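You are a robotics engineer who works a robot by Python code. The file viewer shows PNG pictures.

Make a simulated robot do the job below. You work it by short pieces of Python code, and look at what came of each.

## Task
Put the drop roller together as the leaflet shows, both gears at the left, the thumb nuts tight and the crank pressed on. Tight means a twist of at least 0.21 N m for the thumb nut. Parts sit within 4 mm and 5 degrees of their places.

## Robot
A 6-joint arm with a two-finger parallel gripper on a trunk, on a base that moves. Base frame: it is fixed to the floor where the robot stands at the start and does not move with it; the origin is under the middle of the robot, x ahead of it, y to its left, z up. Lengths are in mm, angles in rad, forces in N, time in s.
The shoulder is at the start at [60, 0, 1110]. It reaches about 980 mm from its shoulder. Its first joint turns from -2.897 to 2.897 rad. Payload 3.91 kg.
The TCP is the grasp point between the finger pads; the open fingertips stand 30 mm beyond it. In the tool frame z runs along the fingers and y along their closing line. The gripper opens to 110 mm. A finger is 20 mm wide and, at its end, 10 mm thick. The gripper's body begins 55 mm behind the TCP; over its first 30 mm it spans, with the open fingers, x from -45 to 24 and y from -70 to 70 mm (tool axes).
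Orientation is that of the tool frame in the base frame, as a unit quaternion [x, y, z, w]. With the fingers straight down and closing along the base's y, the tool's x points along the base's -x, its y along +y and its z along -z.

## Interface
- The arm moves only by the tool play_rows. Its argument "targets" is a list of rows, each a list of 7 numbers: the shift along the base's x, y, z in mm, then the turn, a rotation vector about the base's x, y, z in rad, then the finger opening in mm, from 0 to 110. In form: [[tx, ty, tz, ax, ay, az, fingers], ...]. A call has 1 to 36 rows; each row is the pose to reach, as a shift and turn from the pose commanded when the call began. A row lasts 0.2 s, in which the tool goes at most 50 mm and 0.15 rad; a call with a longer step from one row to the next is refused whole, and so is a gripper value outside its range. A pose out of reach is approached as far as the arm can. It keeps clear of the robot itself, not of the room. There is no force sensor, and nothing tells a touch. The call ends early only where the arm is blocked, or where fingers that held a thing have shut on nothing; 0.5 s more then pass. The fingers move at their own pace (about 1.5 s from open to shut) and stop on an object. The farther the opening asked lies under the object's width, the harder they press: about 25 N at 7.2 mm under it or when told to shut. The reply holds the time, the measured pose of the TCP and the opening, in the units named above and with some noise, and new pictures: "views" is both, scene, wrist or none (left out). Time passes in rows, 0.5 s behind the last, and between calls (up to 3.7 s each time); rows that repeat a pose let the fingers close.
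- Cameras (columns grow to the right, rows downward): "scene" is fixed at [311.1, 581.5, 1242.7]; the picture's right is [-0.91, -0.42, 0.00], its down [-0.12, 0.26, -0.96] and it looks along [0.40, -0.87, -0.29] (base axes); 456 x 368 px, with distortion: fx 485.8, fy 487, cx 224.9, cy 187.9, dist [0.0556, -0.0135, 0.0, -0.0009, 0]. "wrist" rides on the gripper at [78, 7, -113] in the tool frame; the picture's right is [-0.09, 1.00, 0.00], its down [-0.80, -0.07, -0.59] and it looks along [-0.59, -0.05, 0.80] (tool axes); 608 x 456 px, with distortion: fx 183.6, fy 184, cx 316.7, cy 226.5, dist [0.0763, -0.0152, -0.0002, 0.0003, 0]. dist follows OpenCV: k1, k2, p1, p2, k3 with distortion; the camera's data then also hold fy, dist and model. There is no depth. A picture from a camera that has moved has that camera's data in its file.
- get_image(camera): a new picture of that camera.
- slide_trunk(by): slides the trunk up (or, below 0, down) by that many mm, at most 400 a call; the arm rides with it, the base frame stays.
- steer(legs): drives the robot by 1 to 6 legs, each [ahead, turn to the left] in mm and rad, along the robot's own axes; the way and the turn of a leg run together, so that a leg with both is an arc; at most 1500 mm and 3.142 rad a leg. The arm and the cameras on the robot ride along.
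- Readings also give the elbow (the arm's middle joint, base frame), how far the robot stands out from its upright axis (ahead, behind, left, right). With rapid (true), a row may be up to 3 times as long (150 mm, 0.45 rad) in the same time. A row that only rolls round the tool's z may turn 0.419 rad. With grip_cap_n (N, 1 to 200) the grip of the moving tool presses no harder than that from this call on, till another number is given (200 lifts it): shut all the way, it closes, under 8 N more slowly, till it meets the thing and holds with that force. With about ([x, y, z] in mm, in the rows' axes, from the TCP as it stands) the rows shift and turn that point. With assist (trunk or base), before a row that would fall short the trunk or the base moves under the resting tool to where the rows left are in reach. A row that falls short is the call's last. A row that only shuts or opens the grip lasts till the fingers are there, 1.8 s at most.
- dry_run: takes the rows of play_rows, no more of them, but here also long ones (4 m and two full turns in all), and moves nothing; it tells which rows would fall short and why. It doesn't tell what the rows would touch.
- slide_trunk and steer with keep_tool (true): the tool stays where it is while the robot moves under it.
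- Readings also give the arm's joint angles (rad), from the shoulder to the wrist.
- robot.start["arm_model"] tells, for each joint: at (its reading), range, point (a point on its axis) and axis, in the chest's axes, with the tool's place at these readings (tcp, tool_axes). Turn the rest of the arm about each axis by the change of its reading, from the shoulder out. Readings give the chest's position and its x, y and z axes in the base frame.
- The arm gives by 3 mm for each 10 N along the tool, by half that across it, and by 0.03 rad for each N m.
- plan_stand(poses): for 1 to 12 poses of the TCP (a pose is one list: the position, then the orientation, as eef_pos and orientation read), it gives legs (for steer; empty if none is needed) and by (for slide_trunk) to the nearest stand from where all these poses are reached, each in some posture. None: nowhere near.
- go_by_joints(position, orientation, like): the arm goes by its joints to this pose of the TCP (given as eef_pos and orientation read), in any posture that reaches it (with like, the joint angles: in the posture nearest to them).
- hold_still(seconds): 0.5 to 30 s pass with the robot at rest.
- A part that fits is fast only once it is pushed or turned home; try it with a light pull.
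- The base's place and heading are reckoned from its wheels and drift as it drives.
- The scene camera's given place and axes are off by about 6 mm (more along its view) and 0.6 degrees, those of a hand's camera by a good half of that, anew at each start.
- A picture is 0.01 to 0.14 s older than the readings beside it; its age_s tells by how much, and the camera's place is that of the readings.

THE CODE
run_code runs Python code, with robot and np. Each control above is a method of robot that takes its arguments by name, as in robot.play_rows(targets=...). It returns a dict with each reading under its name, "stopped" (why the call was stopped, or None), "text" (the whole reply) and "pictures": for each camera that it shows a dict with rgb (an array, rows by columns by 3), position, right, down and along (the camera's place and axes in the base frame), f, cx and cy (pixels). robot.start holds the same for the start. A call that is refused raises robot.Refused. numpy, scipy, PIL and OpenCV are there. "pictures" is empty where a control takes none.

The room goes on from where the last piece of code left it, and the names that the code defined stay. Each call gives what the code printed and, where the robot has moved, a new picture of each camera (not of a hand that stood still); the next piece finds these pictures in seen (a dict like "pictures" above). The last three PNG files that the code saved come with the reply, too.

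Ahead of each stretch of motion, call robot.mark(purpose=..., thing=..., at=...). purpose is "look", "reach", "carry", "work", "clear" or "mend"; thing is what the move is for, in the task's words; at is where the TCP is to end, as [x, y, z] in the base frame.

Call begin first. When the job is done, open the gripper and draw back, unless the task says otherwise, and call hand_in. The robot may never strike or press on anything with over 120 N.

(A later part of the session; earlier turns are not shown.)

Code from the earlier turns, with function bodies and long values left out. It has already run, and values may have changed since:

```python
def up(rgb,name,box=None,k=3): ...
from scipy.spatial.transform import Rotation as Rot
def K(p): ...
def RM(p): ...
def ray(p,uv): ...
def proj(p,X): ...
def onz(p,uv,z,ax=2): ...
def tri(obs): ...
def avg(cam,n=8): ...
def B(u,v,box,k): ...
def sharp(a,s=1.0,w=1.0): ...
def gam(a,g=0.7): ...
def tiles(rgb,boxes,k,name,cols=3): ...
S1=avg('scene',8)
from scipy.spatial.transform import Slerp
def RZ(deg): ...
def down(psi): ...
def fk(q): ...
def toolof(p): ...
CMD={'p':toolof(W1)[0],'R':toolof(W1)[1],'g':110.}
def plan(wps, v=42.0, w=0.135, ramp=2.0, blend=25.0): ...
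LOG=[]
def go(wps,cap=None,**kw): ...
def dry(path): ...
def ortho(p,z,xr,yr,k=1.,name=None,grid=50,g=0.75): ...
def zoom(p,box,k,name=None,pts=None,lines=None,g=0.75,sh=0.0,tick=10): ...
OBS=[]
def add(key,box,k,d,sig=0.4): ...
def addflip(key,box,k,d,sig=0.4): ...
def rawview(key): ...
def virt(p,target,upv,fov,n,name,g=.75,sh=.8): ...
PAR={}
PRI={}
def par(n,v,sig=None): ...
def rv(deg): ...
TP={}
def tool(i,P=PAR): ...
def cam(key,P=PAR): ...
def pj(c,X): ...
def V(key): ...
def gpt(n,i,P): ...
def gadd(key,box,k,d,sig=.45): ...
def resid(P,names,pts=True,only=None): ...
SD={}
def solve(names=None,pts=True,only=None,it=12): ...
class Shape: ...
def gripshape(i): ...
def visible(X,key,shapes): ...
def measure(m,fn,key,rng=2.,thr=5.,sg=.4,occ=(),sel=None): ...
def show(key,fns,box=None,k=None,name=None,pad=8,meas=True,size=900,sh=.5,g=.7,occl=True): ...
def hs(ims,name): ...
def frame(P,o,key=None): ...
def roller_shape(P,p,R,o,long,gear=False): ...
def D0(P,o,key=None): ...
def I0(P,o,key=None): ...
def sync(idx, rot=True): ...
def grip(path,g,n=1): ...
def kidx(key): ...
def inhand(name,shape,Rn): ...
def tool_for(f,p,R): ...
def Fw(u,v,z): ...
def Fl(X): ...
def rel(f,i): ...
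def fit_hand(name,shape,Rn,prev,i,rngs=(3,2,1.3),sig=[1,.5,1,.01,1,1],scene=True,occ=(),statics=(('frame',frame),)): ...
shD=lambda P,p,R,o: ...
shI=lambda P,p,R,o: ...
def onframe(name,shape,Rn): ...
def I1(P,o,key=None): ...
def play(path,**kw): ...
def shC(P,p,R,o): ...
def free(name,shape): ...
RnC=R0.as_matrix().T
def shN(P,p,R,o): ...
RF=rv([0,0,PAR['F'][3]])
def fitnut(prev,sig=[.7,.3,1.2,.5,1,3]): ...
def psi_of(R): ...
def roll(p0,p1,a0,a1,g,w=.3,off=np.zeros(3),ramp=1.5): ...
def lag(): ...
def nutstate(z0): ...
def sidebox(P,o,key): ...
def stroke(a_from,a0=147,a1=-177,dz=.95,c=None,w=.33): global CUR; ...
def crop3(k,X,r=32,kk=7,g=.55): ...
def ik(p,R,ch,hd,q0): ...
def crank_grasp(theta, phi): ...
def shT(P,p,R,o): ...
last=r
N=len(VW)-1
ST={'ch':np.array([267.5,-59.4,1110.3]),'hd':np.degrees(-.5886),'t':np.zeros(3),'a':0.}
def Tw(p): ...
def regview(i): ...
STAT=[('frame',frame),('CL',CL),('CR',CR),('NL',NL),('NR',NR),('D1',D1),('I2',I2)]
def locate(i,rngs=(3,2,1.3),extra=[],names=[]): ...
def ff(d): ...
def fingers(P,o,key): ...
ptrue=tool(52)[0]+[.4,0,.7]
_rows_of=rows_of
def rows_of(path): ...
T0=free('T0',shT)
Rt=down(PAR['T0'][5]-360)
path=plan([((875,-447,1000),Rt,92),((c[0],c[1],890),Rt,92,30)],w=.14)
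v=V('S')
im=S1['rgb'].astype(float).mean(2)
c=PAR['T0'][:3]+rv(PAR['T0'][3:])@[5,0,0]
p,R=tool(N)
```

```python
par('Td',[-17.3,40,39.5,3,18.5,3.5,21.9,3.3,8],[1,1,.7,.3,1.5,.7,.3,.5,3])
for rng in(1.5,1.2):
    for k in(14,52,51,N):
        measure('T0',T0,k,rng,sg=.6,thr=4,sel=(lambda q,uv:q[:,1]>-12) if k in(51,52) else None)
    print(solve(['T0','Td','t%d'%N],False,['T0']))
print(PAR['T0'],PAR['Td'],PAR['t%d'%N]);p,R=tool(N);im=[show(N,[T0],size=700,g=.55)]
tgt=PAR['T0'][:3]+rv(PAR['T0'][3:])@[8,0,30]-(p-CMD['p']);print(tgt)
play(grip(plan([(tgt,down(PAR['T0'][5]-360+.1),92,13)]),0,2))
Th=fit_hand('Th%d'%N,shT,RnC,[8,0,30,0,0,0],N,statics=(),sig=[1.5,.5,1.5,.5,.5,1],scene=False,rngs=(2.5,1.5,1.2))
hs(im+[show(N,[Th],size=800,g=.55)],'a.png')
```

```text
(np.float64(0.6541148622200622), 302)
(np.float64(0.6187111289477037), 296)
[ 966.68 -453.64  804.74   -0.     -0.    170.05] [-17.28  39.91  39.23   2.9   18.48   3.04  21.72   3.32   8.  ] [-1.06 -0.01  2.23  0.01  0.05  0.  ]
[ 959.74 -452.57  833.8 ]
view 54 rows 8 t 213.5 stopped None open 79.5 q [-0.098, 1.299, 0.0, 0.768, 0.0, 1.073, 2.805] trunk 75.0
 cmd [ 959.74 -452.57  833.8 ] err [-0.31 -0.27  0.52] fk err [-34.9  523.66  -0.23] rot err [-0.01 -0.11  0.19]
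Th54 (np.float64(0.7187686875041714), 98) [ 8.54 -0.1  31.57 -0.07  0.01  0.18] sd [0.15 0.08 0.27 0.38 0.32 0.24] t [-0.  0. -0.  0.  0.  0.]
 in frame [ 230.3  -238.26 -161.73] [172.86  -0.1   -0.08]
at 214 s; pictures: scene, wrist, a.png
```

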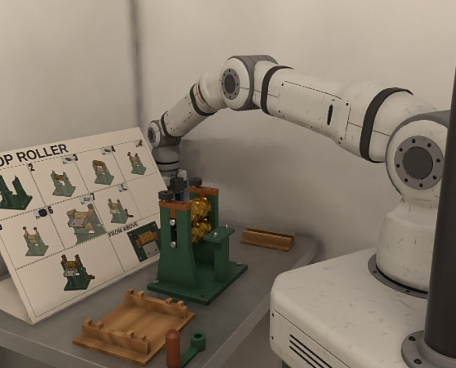

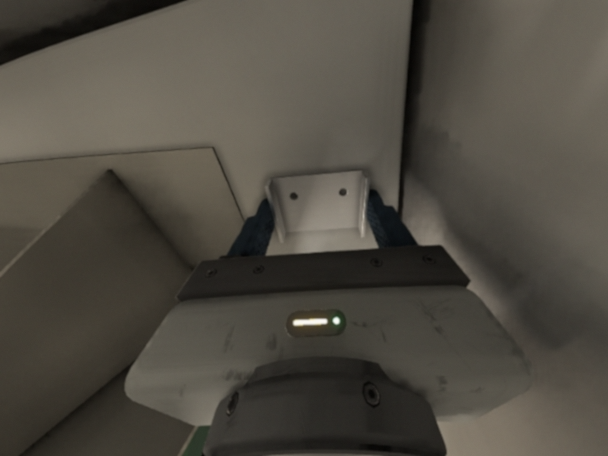

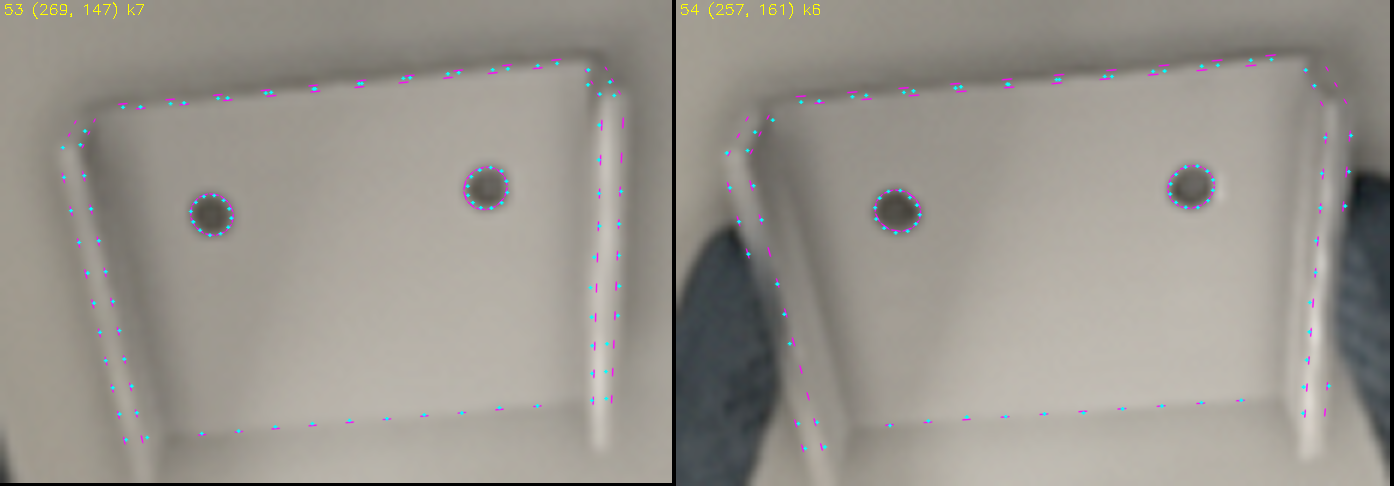

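```python
pk={5:((215,45),4,dict(tpR=(818,581))),12:((245,55),5,dict(tpR=(774,581))),4:((265,65),6,dict(tpR=(755,584),tpL=(716,834))),11:((265,65),6,dict(tpR=(706,518),tpL=(674,754))),21:((285,85),5,dict(tpR=(283,89),tpL=(515,59))),23:((285,85),5,dict(tpR=(303,99),tpL=(565,64))),18:((185,105),5,dict(tpR=(230,55),tpL=(473,36))),17:((205,105),5,dict(tpR=(162,49),tpL=(389,30)))}
for k,(b,kk,d) in pk.items(): add(k,b,kk,d)
tp={}
for n in('tpL','tpR'):
    X,e=tri([(V(o[0]),o[2]) for o in OBS if o[1]==n and o[0]!='W1']);tp[n]=Fl(X);print(n,tp[n],e)
tc=(tp['tpL']+tp['tpR'])/2;print(tc)
Rt=down(PAR['F'][3]);pt=Fw(tc[0],0,tc[2]+3.3+5)-Rt.as_matrix()@PAR[Th.name][:3];print(pt)
robot.mark(purpose="carry",thing="tray",at=(pt-[0,0,14]).round(0).tolist())
R1=CMD['R']
path=plan([(CMD['p']+[0,0,30],R1,0,16),((860,-436,975),R1,0,40),((735,-310,1042),down(-95),0,36),((pt[0]-22,pt[1],1030),Rt,0,36)],w=.148,blend=18,ramp=2);print(len(path));dry(path+[(pt,Rt,0)])
play(path);locate(N,(4,2.5,1.3))
Th=fit_hand('Th%d'%N,shT,RnC,PAR[Th.name],N,statics=STAT,sig=[1.5,.5,1.5,.5,1,1],rngs=(2.5,1.5,1.2))
hs([show(N,[Th]+[s[1] for s in STAT],size=900,g=.6),show(('S',N),[Th],size=600)],'a.png')
```

```text
tpL [-67.54  22.04 -48.48] [[-0.1, -0.0], [-0.3, 0.0], [-0.1, 0.1], [0.1, -0.1], [-0.1, 0.0], [-0.1, -0.0], [0.2, -0.1], [0.1, -0.3], [-0.2, -0.2], [-0.3, -0.1]]
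tpR [-67.58 -21.92 -48.17] [[0.1, 0.0], [-0.2, 0.1], [0.1, 0.1], [0.3, 0.0], [0.1, -0.4], [0.5, -0.3], [0.1, -0.3], [-0.2, -0.0], [0.2, 0.1], [0.2, -0.2], [-0.0, 0.3], [-0.0, 0.2]]
[-67.56   0.06 -48.32]
[ 690.13 -202.5   956.04]
30
every row is in reach
view 55 rows 30 t 220.0 stopped None open 79.5 q [-0.305, 0.178, 0.0, 2.279, 0.003, 0.681, -0.25] trunk 75.0
 cmd [ 668.13 -202.5  1030.  ] err [ 0.24 -0.99 -0.33] fk err [-124.14  313.36   -0.26] rot err [ 0.07 -0.19 -0.2 ]
view 55 (np.float64(0.8414227212030619), 78) [ 0.47 -0.41  0.15 -0.05 -0.13  0.03] [0.36 0.24 0.34 0.08 0.09 0.1 ]
Th55 (np.float64(0.8390873009664966), 229) [ 8.66  0.21 31.56 -0.06 -0.36  0.18] sd [0.13 0.08 0.23 0.25 0.33 0.2 ] t [ 0.9  -0.66 -1.16 -0.01 -0.11  0.01]
 in frame [-88.27  -2.26  32.41] [-0.37 -0.65  0.13]
at 220 s; pictures: scene, wrist, a.png
```

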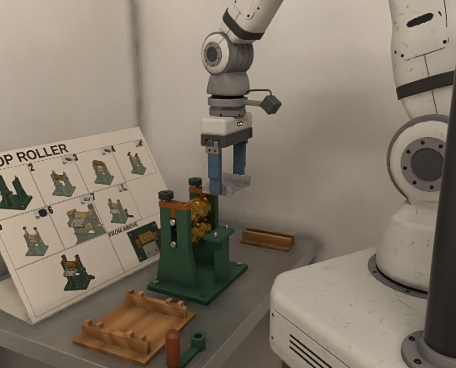

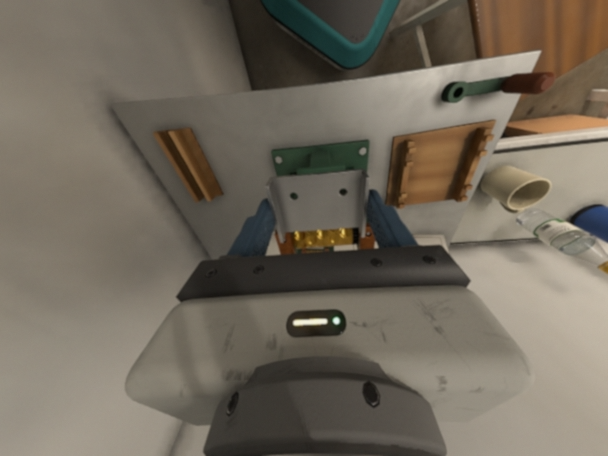

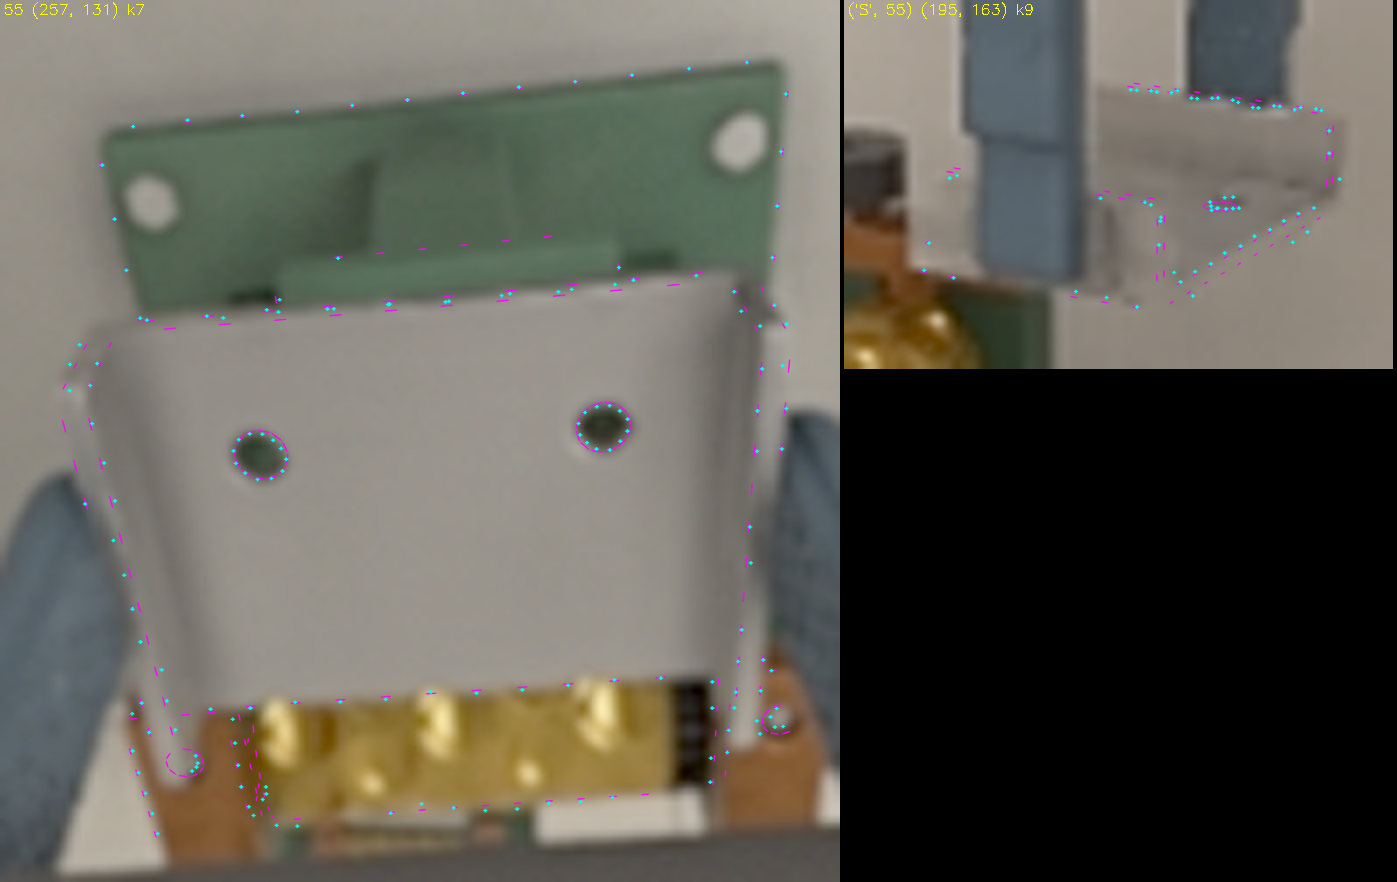

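```python
PAR['Td'][8]=0.3;PRI['Td'][0][8]=0.3
e,a=rel(Th,N);Rt=Rot.from_rotvec([0,.3,.3],degrees=True)*CMD['R']
p1=CMD['p']+RF@(np.array([-76,0,-33])-e);p2=CMD['p']+RF@(np.array([tc[0],0,-40])-e)
go([(p1,Rt,0,18),(p2,Rt,0,6)],blend=6)
Th=fit_hand('Th%d'%N,shT,RnC,PAR[Th.name],N,statics=STAT,sig=[1.5,.5,1.5,.5,1,1],rngs=(2.5,1.5,1.2))
hs([show(N,[Th]+[s[1] for s in STAT],size=900,g=.6),show(('S',N),[Th],size=600)],'a.png')
```

```text
view 56 rows 8 t 222.0 stopped None open 79.5 q [-0.328, 0.374, 0.0, 2.265, -0.007, 0.508, -0.227] trunk 75.0
 cmd [ 688.92 -201.21  957.59] err [-0.15 -1.08  0.47] fk err [-128.74  325.47    0.41] rot err [-0.16  0.06 -0.06]
Th56 (np.float64(0.8010261563530822), 204) [ 8.81  0.25 31.5  -0.1  -0.93  0.05] sd [0.14 0.08 0.25 0.25 0.32 0.19] t [ 0.84 -0.42 -1.27  0.01 -0.17  0.01]
 in frame [-68.44  -0.01 -39.18] [ 0.19 -0.74 -0.06]
at 222 s; pictures: scene, wrist, a.png
```

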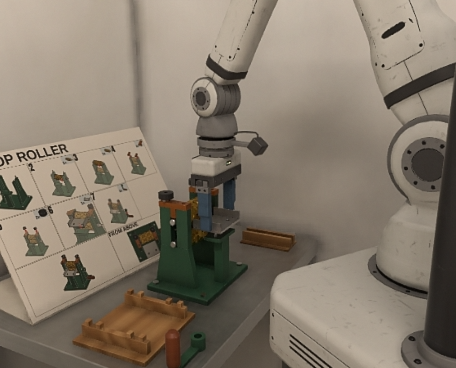

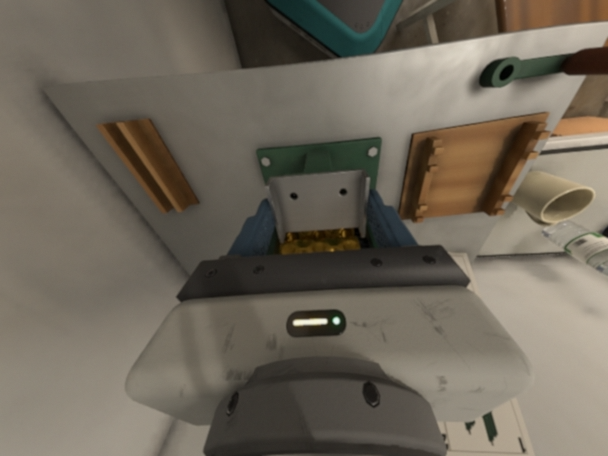

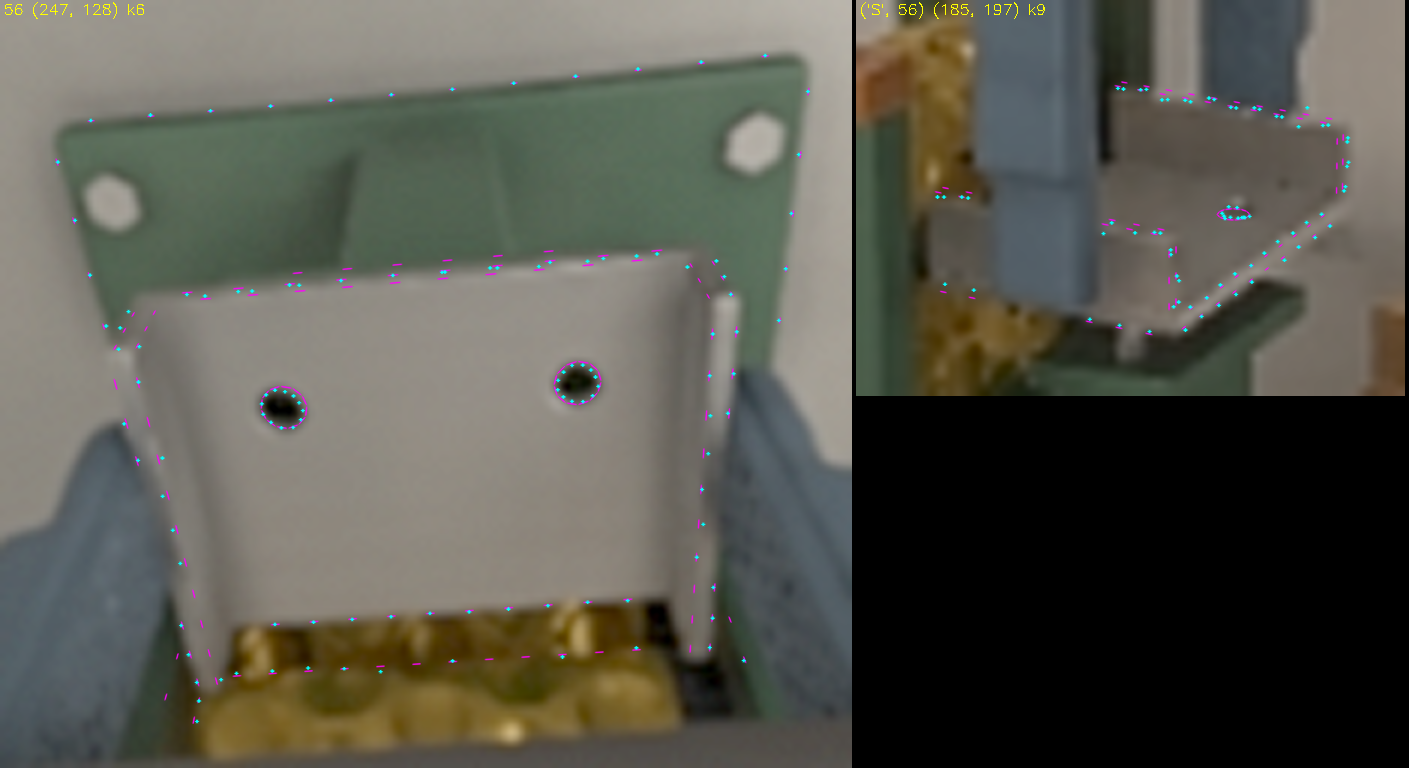

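```python
p=CMD['p']+RF@np.array([1.0,0.05,0])
go([(p+[0,0,-1.5],CMD['R'],0,2),(p+[0,0,-9.5],CMD['R'],0,3)],blend=1)
Th=fit_hand('Th%d'%N,shT,RnC,PAR[Th.name],N,statics=STAT,sig=[1.5,.5,1.5,.5,2,1],rngs=(2.5,1.5,1.2))
hs([show(N,[Th],size=900,g=.6,meas=False),show(('S',N),[Th],size=600,meas=False)],'a.png')
```

```text
view 57 rows 6 t 223.4 stopped None open 79.5 q [-0.33, 0.398, 0.0, 2.267, -0.007, 0.48, -0.223] trunk 75.0
 cmd [ 689.92 -201.21  948.09] err [ 0.58 -0.49 -0.34] fk err [-129.12  326.55    0.06] rot err [-0.17 -0.05 -0.15]
Th57 (np.float64(0.7769721013637035), 202) [ 8.88  0.12 31.28 -0.09 -0.79 -0.09] sd [0.14 0.08 0.24 0.25 0.33 0.19] t [ 0.91 -0.32 -0.64  0.04 -0.18  0.01]
 in frame [-66.68   0.67 -48.65] [ 0.26 -0.72 -0.04]
at 223 s; pictures: scene, wrist, a.png
```

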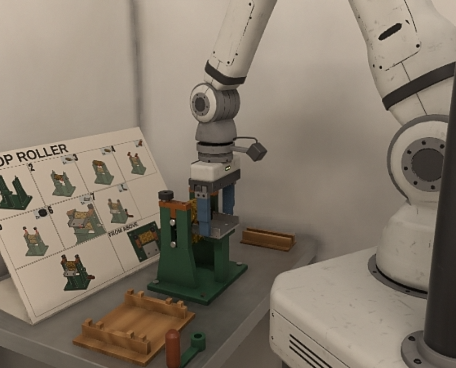

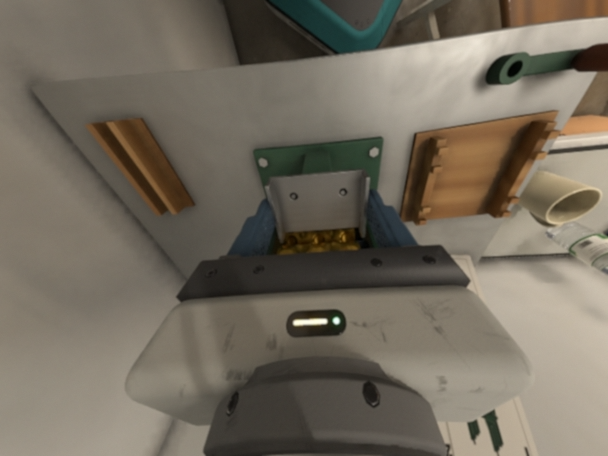

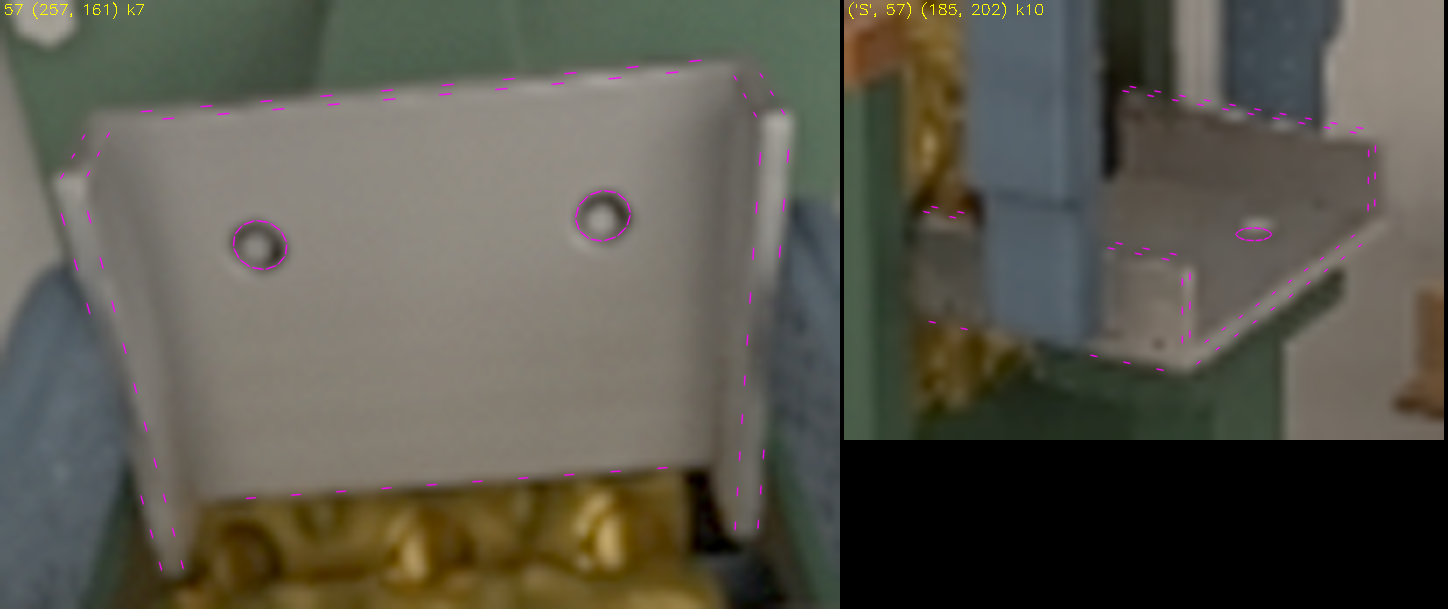

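```python
go([(CMD['p']+RF@np.array([-.2,-.4,-8.8]),CMD['R'],0,3)])
Th=fit_hand('Th%d'%N,shT,RnC,PAR[Th.name],N,statics=STAT,sig=[1.5,.5,1.5,.5,2,1],rngs=(2.5,1.5,1.2))
hs([show(N,[Th],size=900,g=.6,meas=False),show(('S',N),[Th],size=600,meas=False)],'a.png')
# crank: origin at the hub's inner (table-side) face, x toward the handle, z along the hub
par('Kd',[11.7,19,5.7,72,6.7,4.5,9.5,70,80],[1,2,.7,4,1,1.5,1,6,4])
def shK(P,p,R,o):
    s=Shape(p,R,o);rh,hh,rb,L,aw,at,rg,hg,Le=P['Kd']
    s.cyl((0,0,0),(0,0,hh),rh,5,.2);s.circ((0,0,hh),2,rh,24);s.circ((0,0,hh),2,rb,14);s.circ((0,0,0),2,rh,24)
    s.box(0,Le,-aw,aw,0,at)
    for y in(-aw,aw):
        for z in(0,at): s.seg((rh,y,z),(Le,y,z),10,.06)
    for z in(0,at): s.seg((Le,-aw,z),(Le,aw,z),3,.2)
    s.cyl((L,0,at),(L,0,hg-5),rg,10,.1);s.circ((L,0,hg),2,rg*.6,10)
    return s.out()
par('K0',[626.7,-3.3,800,0,0,90],[2,2,1,.3,.3,4]);Kc=free('K0',shK)
hs([show(k,[Kc],size=560,g=.6) for k in(1,2,8,'S')],'b.png')
```

```text
view 58 rows 5 t 224.5 stopped None open 79.5 q [-0.328, 0.41, 0.0, 2.267, -0.002, 0.466, -0.23] trunk 75.0
 cmd [ 689.71 -201.6   939.29] err [ 1.51 -0.66  3.76] fk err [-127.96  326.93    4.14] rot err [-0.03 -0.19 -0.12]
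Th58 (np.float64(0.7776363005719984), 204) [ 9.18  0.09 31.09 -0.23 -0.68  0.07] sd [0.13 0.08 0.23 0.25 0.33 0.19] t [ 0.26  0.29 -0.75 -0.   -0.12  0.03]
 in frame [-66.88   0.72 -53.28] [ 0.14 -0.69  0.19]
at 225 s; pictures: scene, wrist, a.png, b.png
```

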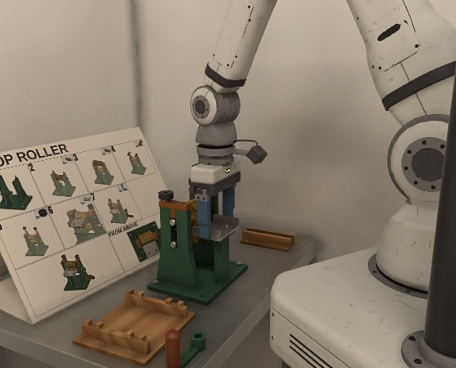

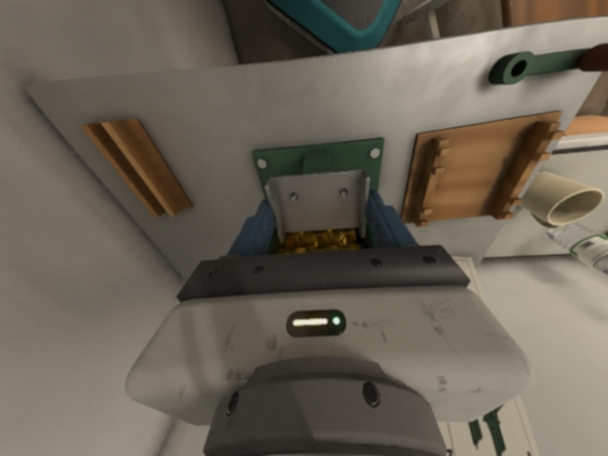

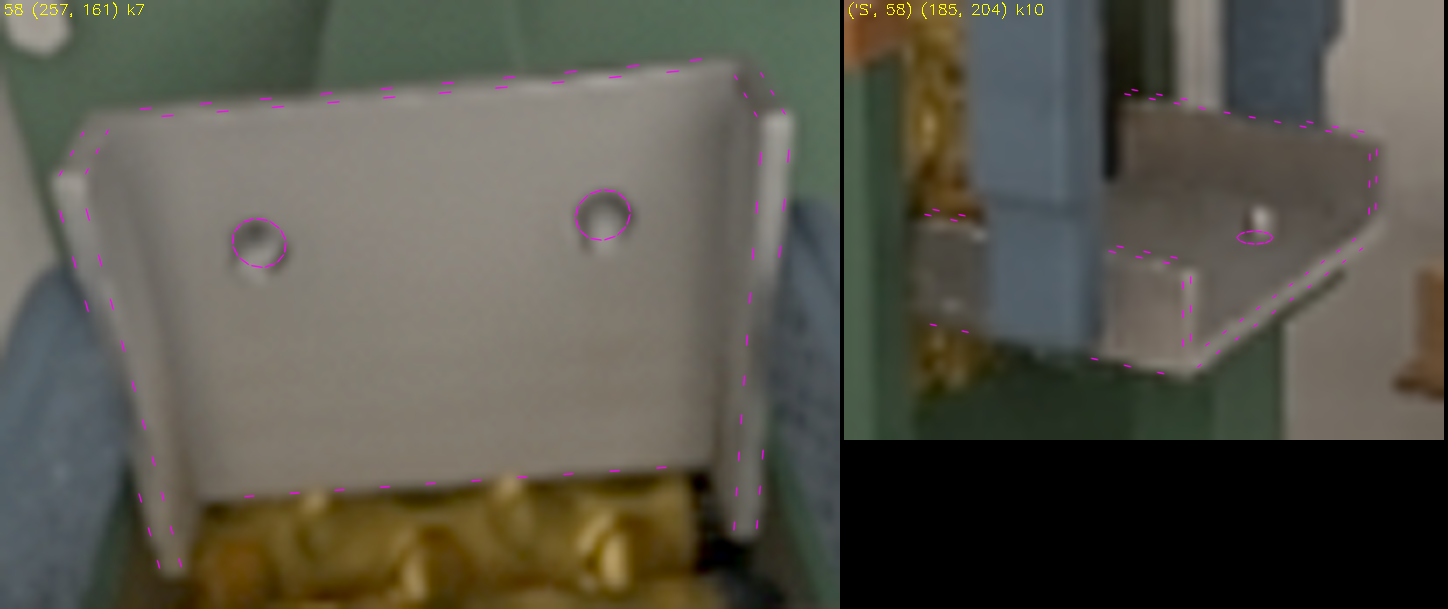

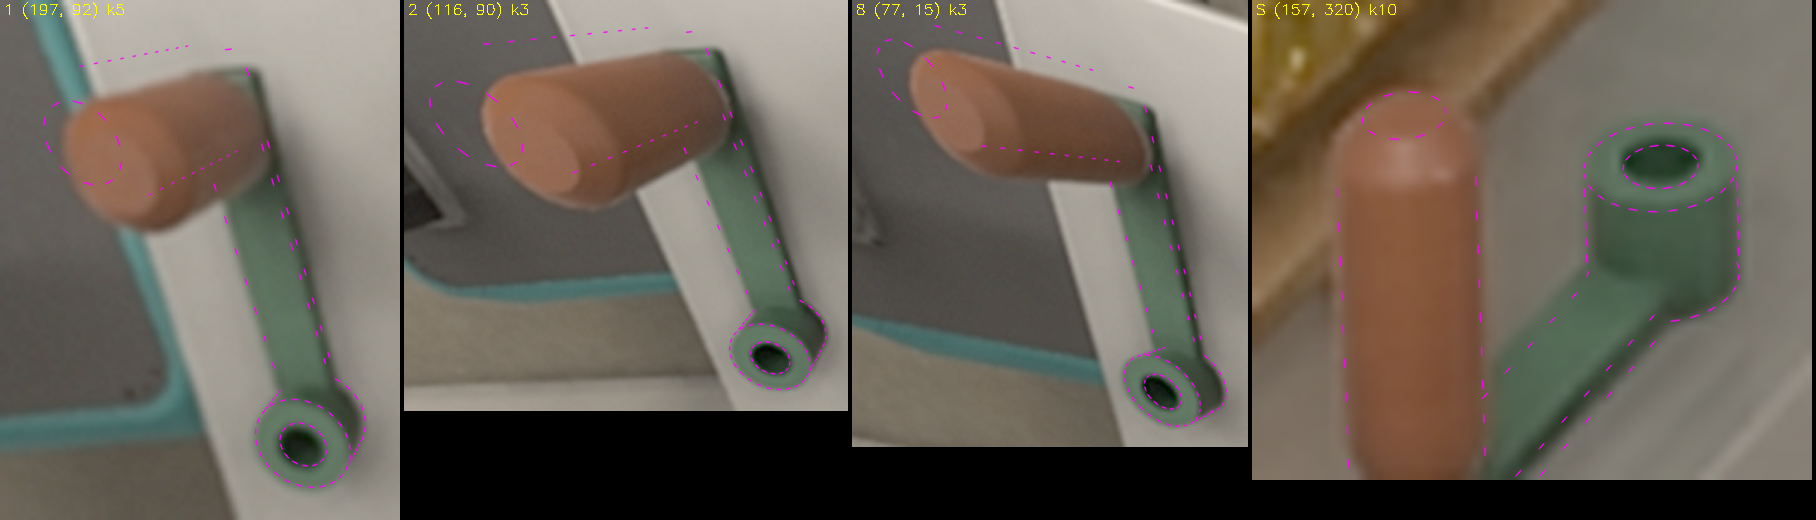

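```python
par('Kd',[11.7,19,5.7,66,6.7,4.5,9.5,66,75],[1,2,.7,4,1,1.5,1,6,4])
KV=(0,1,2,7,8,9,10,'S',40,55,56,58)
for rng in(4,3,2,1.3):
    for k in KV: measure('K0',Kc,k,rng,sg=.6,thr=6,sel=(lambda q,uv:q[:,0]<60) if k in(0,40,56,58) else None)
    print(solve(['K0','Kd','t7','t9','t10'],False,['K0']))
print(PAR['K0'],SD['K0'],PAR['Kd'],SD['Kd'])
hs([show(k,[Kc],size=560,g=.6) for k in(1,2,55,'S')],'b.png')
# torso's top corners from scene + wrist
print([onz(V(('S',58)),uv,z) for z in(880,900) for uv in[(272,285),(330,266),(400,345)]])
show(52,[],box=(0,180,260,400),k=4,name='a.png')
for k in(52,51,13,6,30):
    if k in(13,30): locate(k,(2,1.3))
print(solve(['D1','I2'],False,['D1','I2']),PAR['D1'],PAR['I2'],PAR['Rd'])
```

```text
(np.float64(0.9208366047193337), 1137)
(np.float64(0.8147026844848247), 1152)
(np.float64(0.7570860632544241), 1138)
(np.float64(0.7136809028658434), 1114)
[627.08  -3.56 800.56   0.22   0.22  87.79] [0.05 0.06 0.12 0.11 0.14 0.08] [11.75 19.14  5.72 67.58  7.32  5.48 10.3  66.19 77.27] [0.03 0.12 0.05 0.08 0.05 0.14 0.04 0.2  0.1 ]
[array([540.01, -95.79, 880.  ]), array([ 472.73, -202.85,  880.  ]), array([338.79, -13.43, 880.  ]), array([527.33, -59.57, 900.  ]), array([ 463.71, -160.82,  900.  ]), array([337.05,  18.31, 900.  ])]
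view 13 (np.float64(0.8665519129269997), 190) [-0.46  0.98  0.03  0.11  0.12  0.02] [0.12 0.12 0.25 0.05 0.06 0.06]
view 30 (np.float64(0.8521163575133337), 200) [-0.17  1.45 -0.43  0.05  0.05  0.04] [0.1  0.08 0.18 0.05 0.05 0.05]
(np.float64(0.797437898998341), 366) [ -0.12   0.94 -69.     0.04   0.    -0.05] [ -0.14   1.26 -25.94   0.15   0.    -0.19] [21.51 43.43  5.75  9.06 60.58 64.65 83.49 62.74 23.  ]
at 225 s; pictures: b.png, a.png
```

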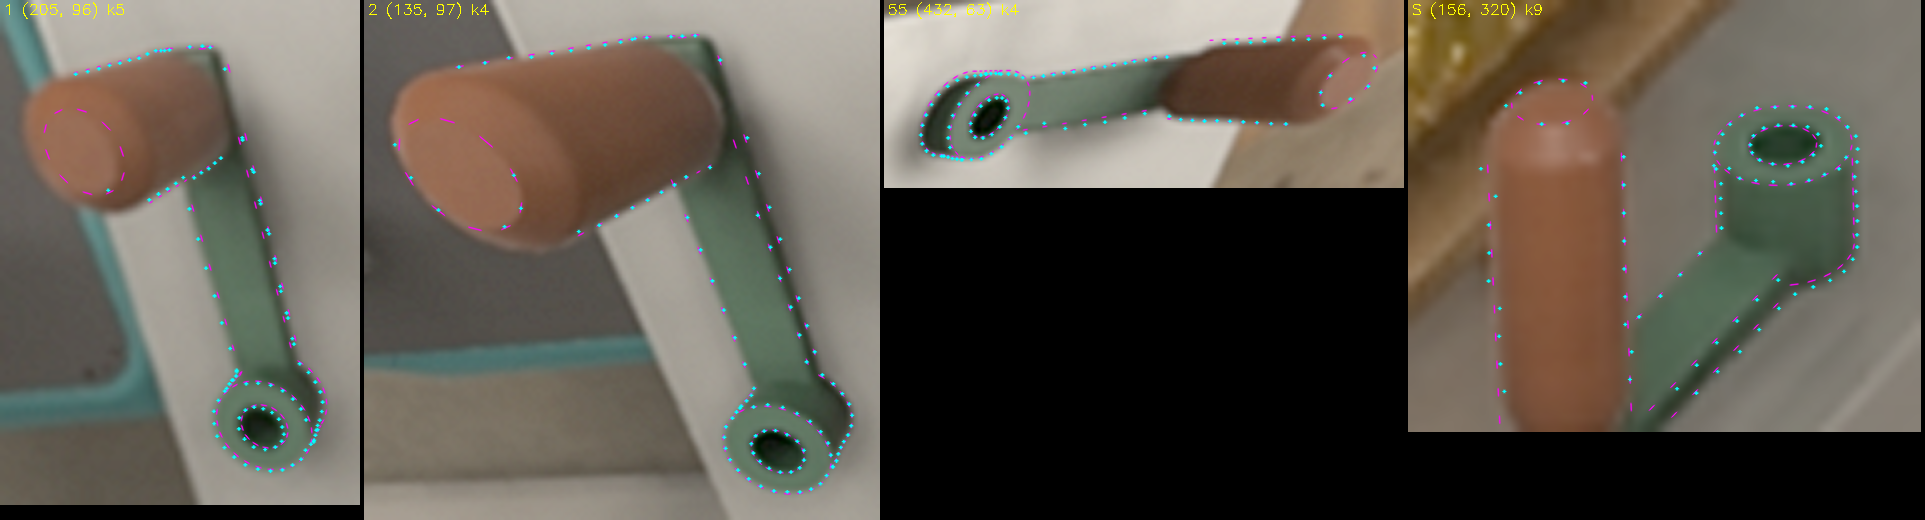

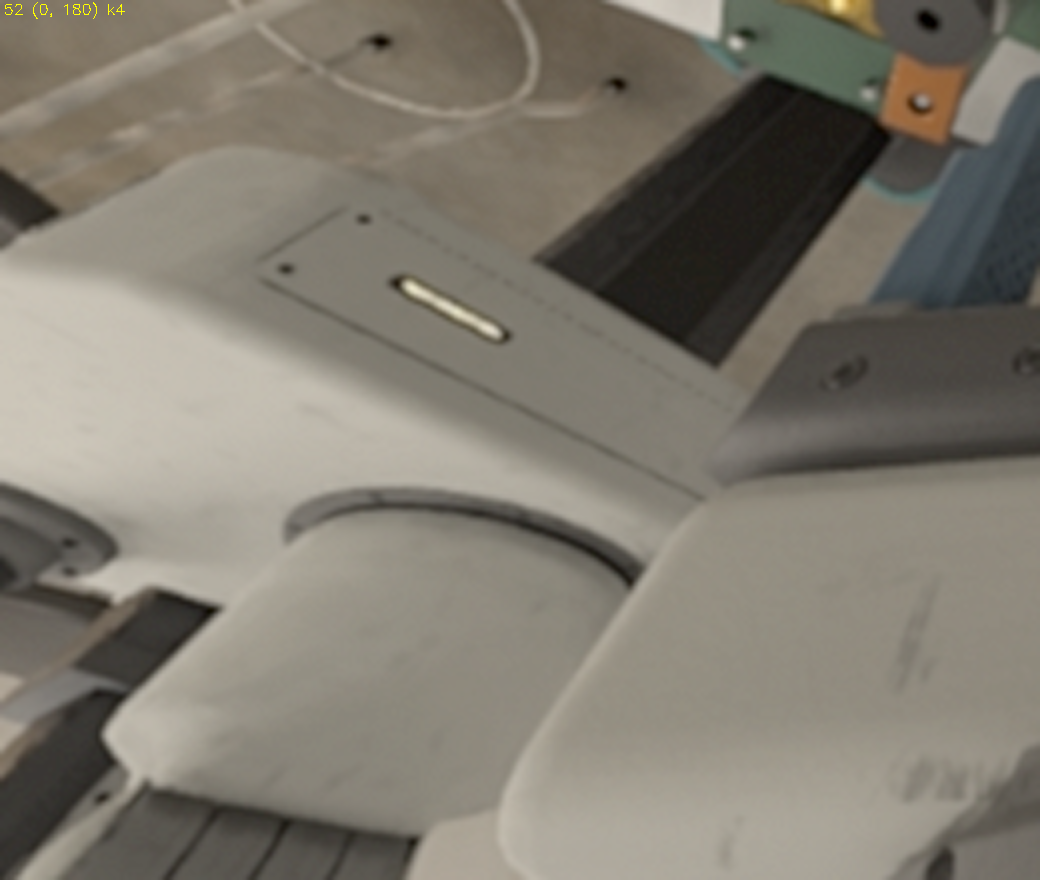

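```python
def boxpts(x0,x1,y0,y1,z0,z1,st=6):
    g=[np.linspace(a,b,max(2,int(abs(b-a)/st)+1)) for a,b in((x0,x1),(y0,y1),(z0,z1))];return np.array(np.meshgrid(*g)).reshape(3,-1).T
def handpts(g):
    P=[boxpts(-24,24,-56,56,-100,-55,8),boxpts(-45,-24,-15,15,-94,-57),boxpts(66,102,-10,22,-141,-107,8),boxpts(30,70,0,14,-128,-118,8)]
    for k in(-1,1): P+=[boxpts(-10,10,k*g/2,k*(g/2+10),0,30,5),boxpts(-11,11,k*g/2,k*(g/2+16),-55,3)]
    t=np.linspace(0,2*np.pi,24,endpoint=False)
    for z in range(-185,-99,8): P.append(np.stack([37*np.cos(t),37*np.sin(t),0*t+z],1))
    for e in np.linspace(-1.4,1.4,11): P.append(np.stack([47*np.cos(e)*np.cos(t),47*np.cos(e)*np.sin(t),0*t-205+47*np.sin(e)],1))
    return np.vstack(P)
def dbox(q,lo,hi):
    d=np.maximum(np.array(lo)-q,q-np.array(hi));return np.linalg.norm(np.maximum(d,0),axis=1)+np.minimum(d.max(1),0)
def clear(X):
    q=Fl(X)
    D={'tray':dbox(q,(-86,-40,-66),(-27,40,-35)),'post':dbox(q,(-78,-22,-160),(-50,22,-60)),'cheeks':dbox(q,(-30,-61,-160),(30,64,10)),'foot':dbox(q,(-42,-59,-160),(42,59,-90)),'nuts':dbox(q,(5,-66,9),(33,66,26)),'base':dbox(q,(-85,-85,-165),(50,85,-150)),'shaft':dbox(q,(-6,-82.6,-75),(6,-60,-63)),
       'cradle':np.minimum(dbox(X,(672,-80,800),(810,72,807)),np.minimum(dbox(X,(679,-62,800),(803,-48,836)),dbox(X,(679,40,800),(803,54,836)))),
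       'wall':X[:,1]-(-513.5-.047*(X[:,0]-620)),'table':dbox(X,(580,-520,760),(1090,100,800.5)),'leaflet':((838+.15*(X[:,1]+357)+.517*(X[:,2]-800))-X[:,0])*.88}
    return {k:round(float(v.min()),1) for k,v in D.items()}
def near(D,lim=40): return {k:v for k,v in D.items() if v<lim}
CHW=Tw(ST['ch']);HDW=np.radians(ST['hd']+ST['a'])
K0=rv([0,0,PAR['K0'][5]]);K1=RF@np.array([[0,1,0],[0,0,-1],[-1,0,0.]])
def grasp_def(th,ph,lift=1.8,back=2.5):
    G=crank_grasp(th,ph);u=np.array([np.cos(np.radians(ph)),np.sin(np.radians(ph)),0])
    return G,u*back+[0,0,lift]-G@np.array([-10,0,30.])   # TCP in the crank's frame
for th in(48,52,56):
    for ph in(0,-8,-15,-22):
        G,t=grasp_def(th,ph);pa=PAR['K0'][:3]+K0@t;Ra=K0@G;pb=Fw(0,-90,-69)+K1@t;Rb=K1@G
        qa,_=ik(pa,Rot.from_matrix(Ra),CHW,HDW,[-.4,.9,0,2.4,1.9,.9,-.3])
        print(th,ph,qa,near(clear(handpts(40)@Ra.T+pa)),near(clear(handpts(24)@Rb.T+pb),60))
```

```text
48 0 [-0.37  0.87  0.    2.41  1.5   0.82 -0.19] {'tray': 11.3, 'post': 35.4, 'cradle': 14.7, 'table': 1.9} {'tray': 52.3, 'cheeks': 30.8, 'foot': 37.7, 'nuts': 58.0, 'shaft': 11.0, 'wall': 10.7}
48 -8 [-0.36  0.88  0.    2.47  1.69  0.84 -0.27] {'tray': 30.3, 'cradle': 14.0, 'table': 1.9} {'tray': 52.1, 'cheeks': 30.8, 'foot': 36.3, 'nuts': 58.0, 'shaft': 10.7, 'wall': 10.7}
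48 -15 [-0.36  0.89  0.    2.52  1.85  0.88 -0.35] {'cradle': 13.8, 'table': 1.9} {'tray': 52.1, 'cheeks': 30.8, 'foot': 35.2, 'nuts': 58.0, 'shaft': 10.4, 'wall': 10.7}
48 -22 [-0.36  0.9   0.    2.57  2.01  0.94 -0.4 ] {'cradle': 14.0, 'table': 1.9} {'tray': 52.1, 'cheeks': 30.8, 'foot': 34.4, 'nuts': 58.0, 'shaft': 10.1, 'wall': 10.7}
52 0 [-0.33  0.91  0.    2.39  1.46  0.88 -0.2 ] {'tray': 4.7, 'post': 26.3, 'base': 39.7, 'cradle': 14.7, 'table': 1.9} {'tray': 52.3, 'cheeks': 30.8, 'foot': 37.7, 'nuts': 51.8, 'shaft': 11.0, 'wall': 22.8}
52 -8 [-0.32  0.92  0.    2.45  1.64  0.9  -0.29] {'tray': 26.1, 'cradle': 14.2, 'table': 1.9} {'tray': 52.1, 'cheeks': 30.8, 'foot': 36.3, 'nuts': 51.8, 'shaft': 10.7, 'wall': 22.8}
52 -15 [-0.32  0.93  0.    2.5   1.8   0.94 -0.36] {'cradle': 14.1, 'table': 1.9} {'tray': 52.1, 'cheeks': 30.8, 'foot': 35.2, 'nuts': 51.8, 'shaft': 10.4, 'wall': 22.8}
52 -22 [-0.32  0.94  0.    2.56  1.96  1.   -0.42] {'cradle': 14.4, 'table': 1.9} {'tray': 52.1, 'cheeks': 30.8, 'foot': 34.4, 'nuts': 51.8, 'shaft': 10.1, 'wall': 22.8}
56 0 [-0.3   0.95  0.    2.36  1.42  0.94 -0.2 ] {'tray': 0.2, 'post': 17.1, 'base': 35.7, 'cradle': 13.7, 'table': 1.9} {'tray': 52.3, 'cheeks': 30.8, 'foot': 37.7, 'nuts': 45.4, 'shaft': 11.0, 'wall': 33.6}
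56 -8 [-0.28  0.96  0.    2.43  1.6   0.96 -0.3 ] {'tray': 24.2, 'post': 39.7, 'base': 35.7, 'cradle': 14.4, 'table': 1.9} {'tray': 52.1, 'cheeks': 30.8, 'foot': 36.3, 'nuts': 45.4, 'shaft': 10.7, 'wall': 33.6}
56 -15 [-0.28  0.97  0.    2.49  1.75  1.   -0.37] {'base': 35.2, 'cradle': 14.3, 'table': 1.9} {'tray': 52.1, 'cheeks': 30.8, 'foot': 35.2, 'nuts': 45.4, 'shaft': 10.4, 'wall': 33.6}
56 -22 [-0.28  0.99  0.    2.54  1.91  1.06 -0.44] {'base': 38.0, 'cradle': 14.7, 'table': 1.9} {'tray': 52.1, 'cheeks': 30.8, 'foot': 34.4, 'nuts': 45.4, 'shaft': 10.1, 'wall': 33.6}
at 225 s; pictures: none, as the robot has not moved
```

```python
G,tg=grasp_def(53,-10);pa=PAR['K0'][:3]+K0@tg;Ra=Rot.from_matrix(K0@G)
KP=np.vstack([boxpts(-11.7,11.7,-11.7,11.7,0,19),boxpts(0,77,-7.3,7.3,0,5.5),boxpts(57,78,-10.3,10.3,5,66)])
def check(path,held=None,g=None):
    q=np.array(last['joint angles']);worst={};Q=[]
    for i,(p,R,gg) in enumerate(path):
        q,e=ik(p,R,CHW,HDW,q);Q.append(q);X=handpts(gg if g is None else g)
        if held is not None: X=np.vstack([X,held])
        for k,v in clear(X@R.as_matrix().T+p).items():
            if v<worst.get(k,(1e9,0))[0]: worst[k]=(v,i)
    Q=np.array(Q);print(len(path),{k:v for k,v in worst.items() if v[0]<45});print('q min',Q.min(0),'max',Q.max(0),'step',np.abs(np.diff(Q,axis=0)).max(0))
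robot.mark(purpose="clear",thing="tray",at=[686,-201,985])
play([(CMD['p']+[0,0,2.5],CMD['R'],93)]*2+[(CMD['p']+[-x/10,0,x],CMD['R'],93) for x in(12,30,42,46)])
pre=pa-Ra.as_matrix()[:,2]*22+[0,0,14]
path=plan([((650,-100,975),Slerp([0,1],Rot.concatenate([CMD['R'],Ra]))(.5),42),(pre+[0,0,18],Ra,42),(pre,Ra,42,12)],w=.13,blend=25)
check(path,g=60);dry(path+[(pa,Ra,42)])
par('T1',[-67,.6,-53.6,0,0,0],[1,1,1.5,1,1,1]);T1=onframe('T1',shT,np.eye(3));STAT.append(('T1',T1))
locate(N,(2.5,1.3),names=['T1']);measure('T1',T1,('S',N),1.5,sg=.5,occ=[frame]);solve(['T1'],False,['T1']);print(PAR['T1'])
hs([show(N,[T1,frame],size=800,g=.6,meas=False),show(('S',N),[T1],size=600,meas=False)],'a.png')
```

```text
view 59 rows 6 t 226.1 stopped None open 93.5 q [-0.323, 0.305, 0.0, 2.262, -0.002, 0.576, -0.234] trunk 75.0
 cmd [ 685.11 -201.6   985.29] err [ 0.59 -0.9  -0.25] fk err [-127.17  323.55    0.34] rot err [-0.05 -0.18 -0.17]
19 {'tray': (15.6, 3), 'post': (41.4, 3), 'cheeks': (24.7, 0), 'cradle': (17.4, 18), 'table': (29.1, 18)}
q min [-0.34  0.31  0.    2.25  0.02  0.59 -0.24] max [-0.25  0.84  0.    2.5   1.57  0.91  0.07] step [0.01 0.07 0.   0.03 0.13 0.05 0.06]
every row is in reach
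view 59 (np.float64(0.6324045225052223), 185) [ 0.25 -0.11 -0.32 -0.04 -0.22 -0.02] [0.27 0.19 0.28 0.07 0.09 0.09]
[-67.21   0.77 -53.18   0.23  -0.79  -0.05]
at 226 s; pictures: scene, wrist, a.png
```

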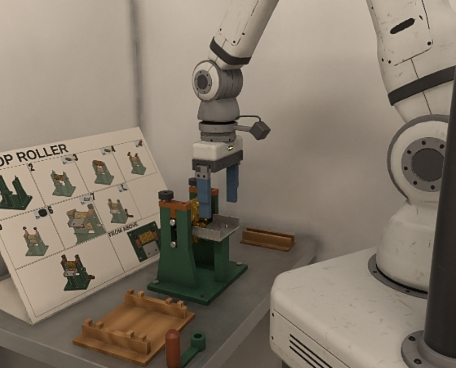

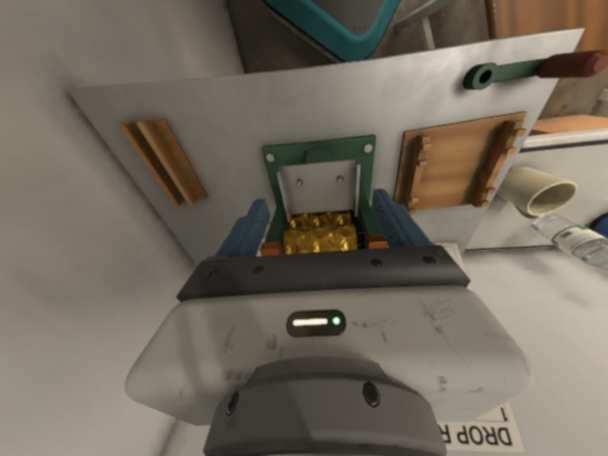

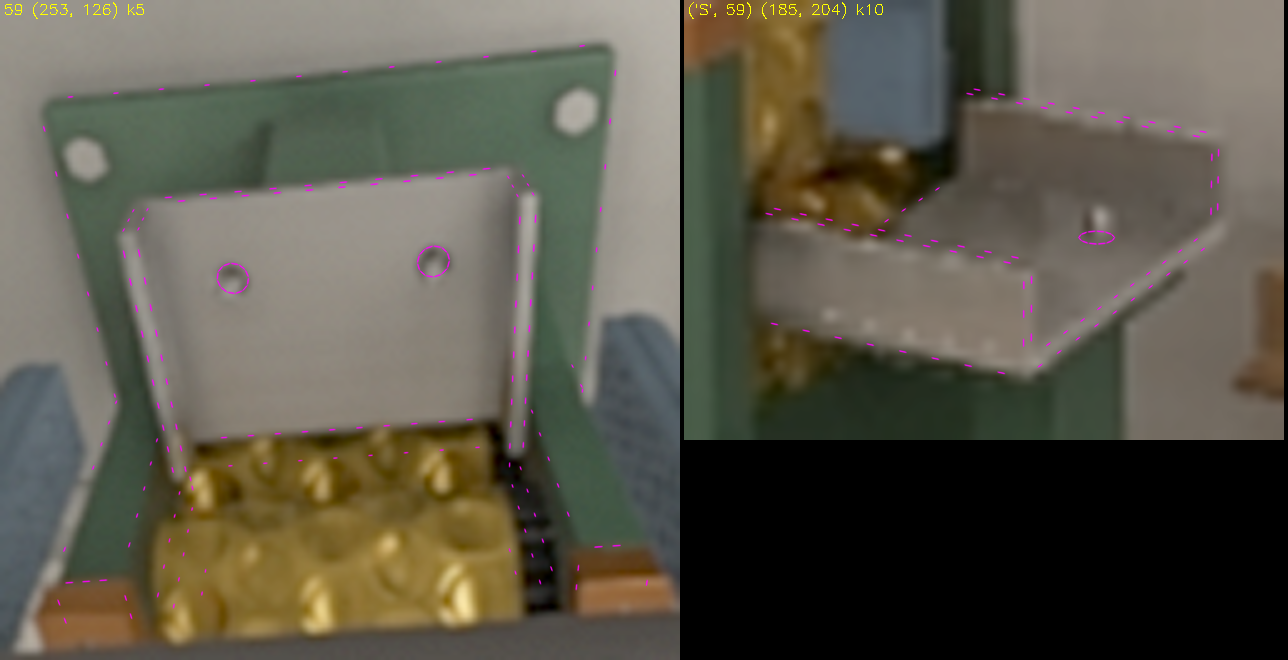

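```python
path=plan([((648,-100,990),Slerp([0,1],Rot.concatenate([CMD['R'],Ra]))(.5),42),(pre+[0,0,18],Ra,42),(pre,Ra,42,12)],w=.13,blend=25)
check(path[:6],g=93);check(path)
robot.mark(purpose="reach",thing="crank",at=pa.round(0).tolist())
play(path)
for rng in(4,2.5,1.3):
    measure('K0',Kc,N,rng,sg=.5);measure('fing',fingers,('S',N),min(rng,2),sg=.7);res=solve(['t%d'%N],False,[('K0',N),('fing',('S',N))])
p,R=tool(N);print(res,PAR['t%d'%N],SD['t%d'%N],'err',p-CMD['p'],(Rot.from_matrix(R)*CMD['R'].inv()).as_rotvec(degrees=True))
hs([show(N,[Kc],size=800,g=.6,pad=25),show(('S',N),[fingers,Kc],size=800)],'a.png')
```

```text
6 {'tray': (20.1, 3), 'cheeks': (24.5, 0)}
q min [-0.34  0.31  0.    2.25  0.02  0.59 -0.22] max [-0.33  0.32  0.    2.27  0.37  0.8   0.01] step [0.   0.   0.   0.01 0.08 0.05 0.05]
19 {'tray': (21.3, 15), 'post': (43.5, 16), 'cheeks': (25.0, 0), 'cradle': (25.3, 18), 'table': (29.1, 18)}
q min [-0.34  0.31  0.    2.25  0.02  0.59 -0.24] max [-0.25  0.84  0.    2.5   1.57  0.91  0.1 ] step [0.01 0.08 0.   0.03 0.14 0.05 0.06]
view 60 rows 19 t 230.4 stopped None open 42.4 q [-0.25, 0.834, 0.0, 2.491, 1.571, 0.908, -0.236] trunk 75.0
 cmd [620.1  -35.83 855.64] err [-0.57 -0.12  0.5 ] fk err [-210.8   257.48    0.91] rot err [-0.24 -0.13  0.2 ]
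(np.float64(0.7086832785015634), 116) [ 1.13 -1.97  0.34 -0.01  0.   -0.1 ] [0.14 0.22 0.36 0.12 0.1  0.09] err [ 0.56 -2.08  0.84] [-0.25 -0.12  0.1 ]
at 230 s; pictures: scene, wrist, a.png
```

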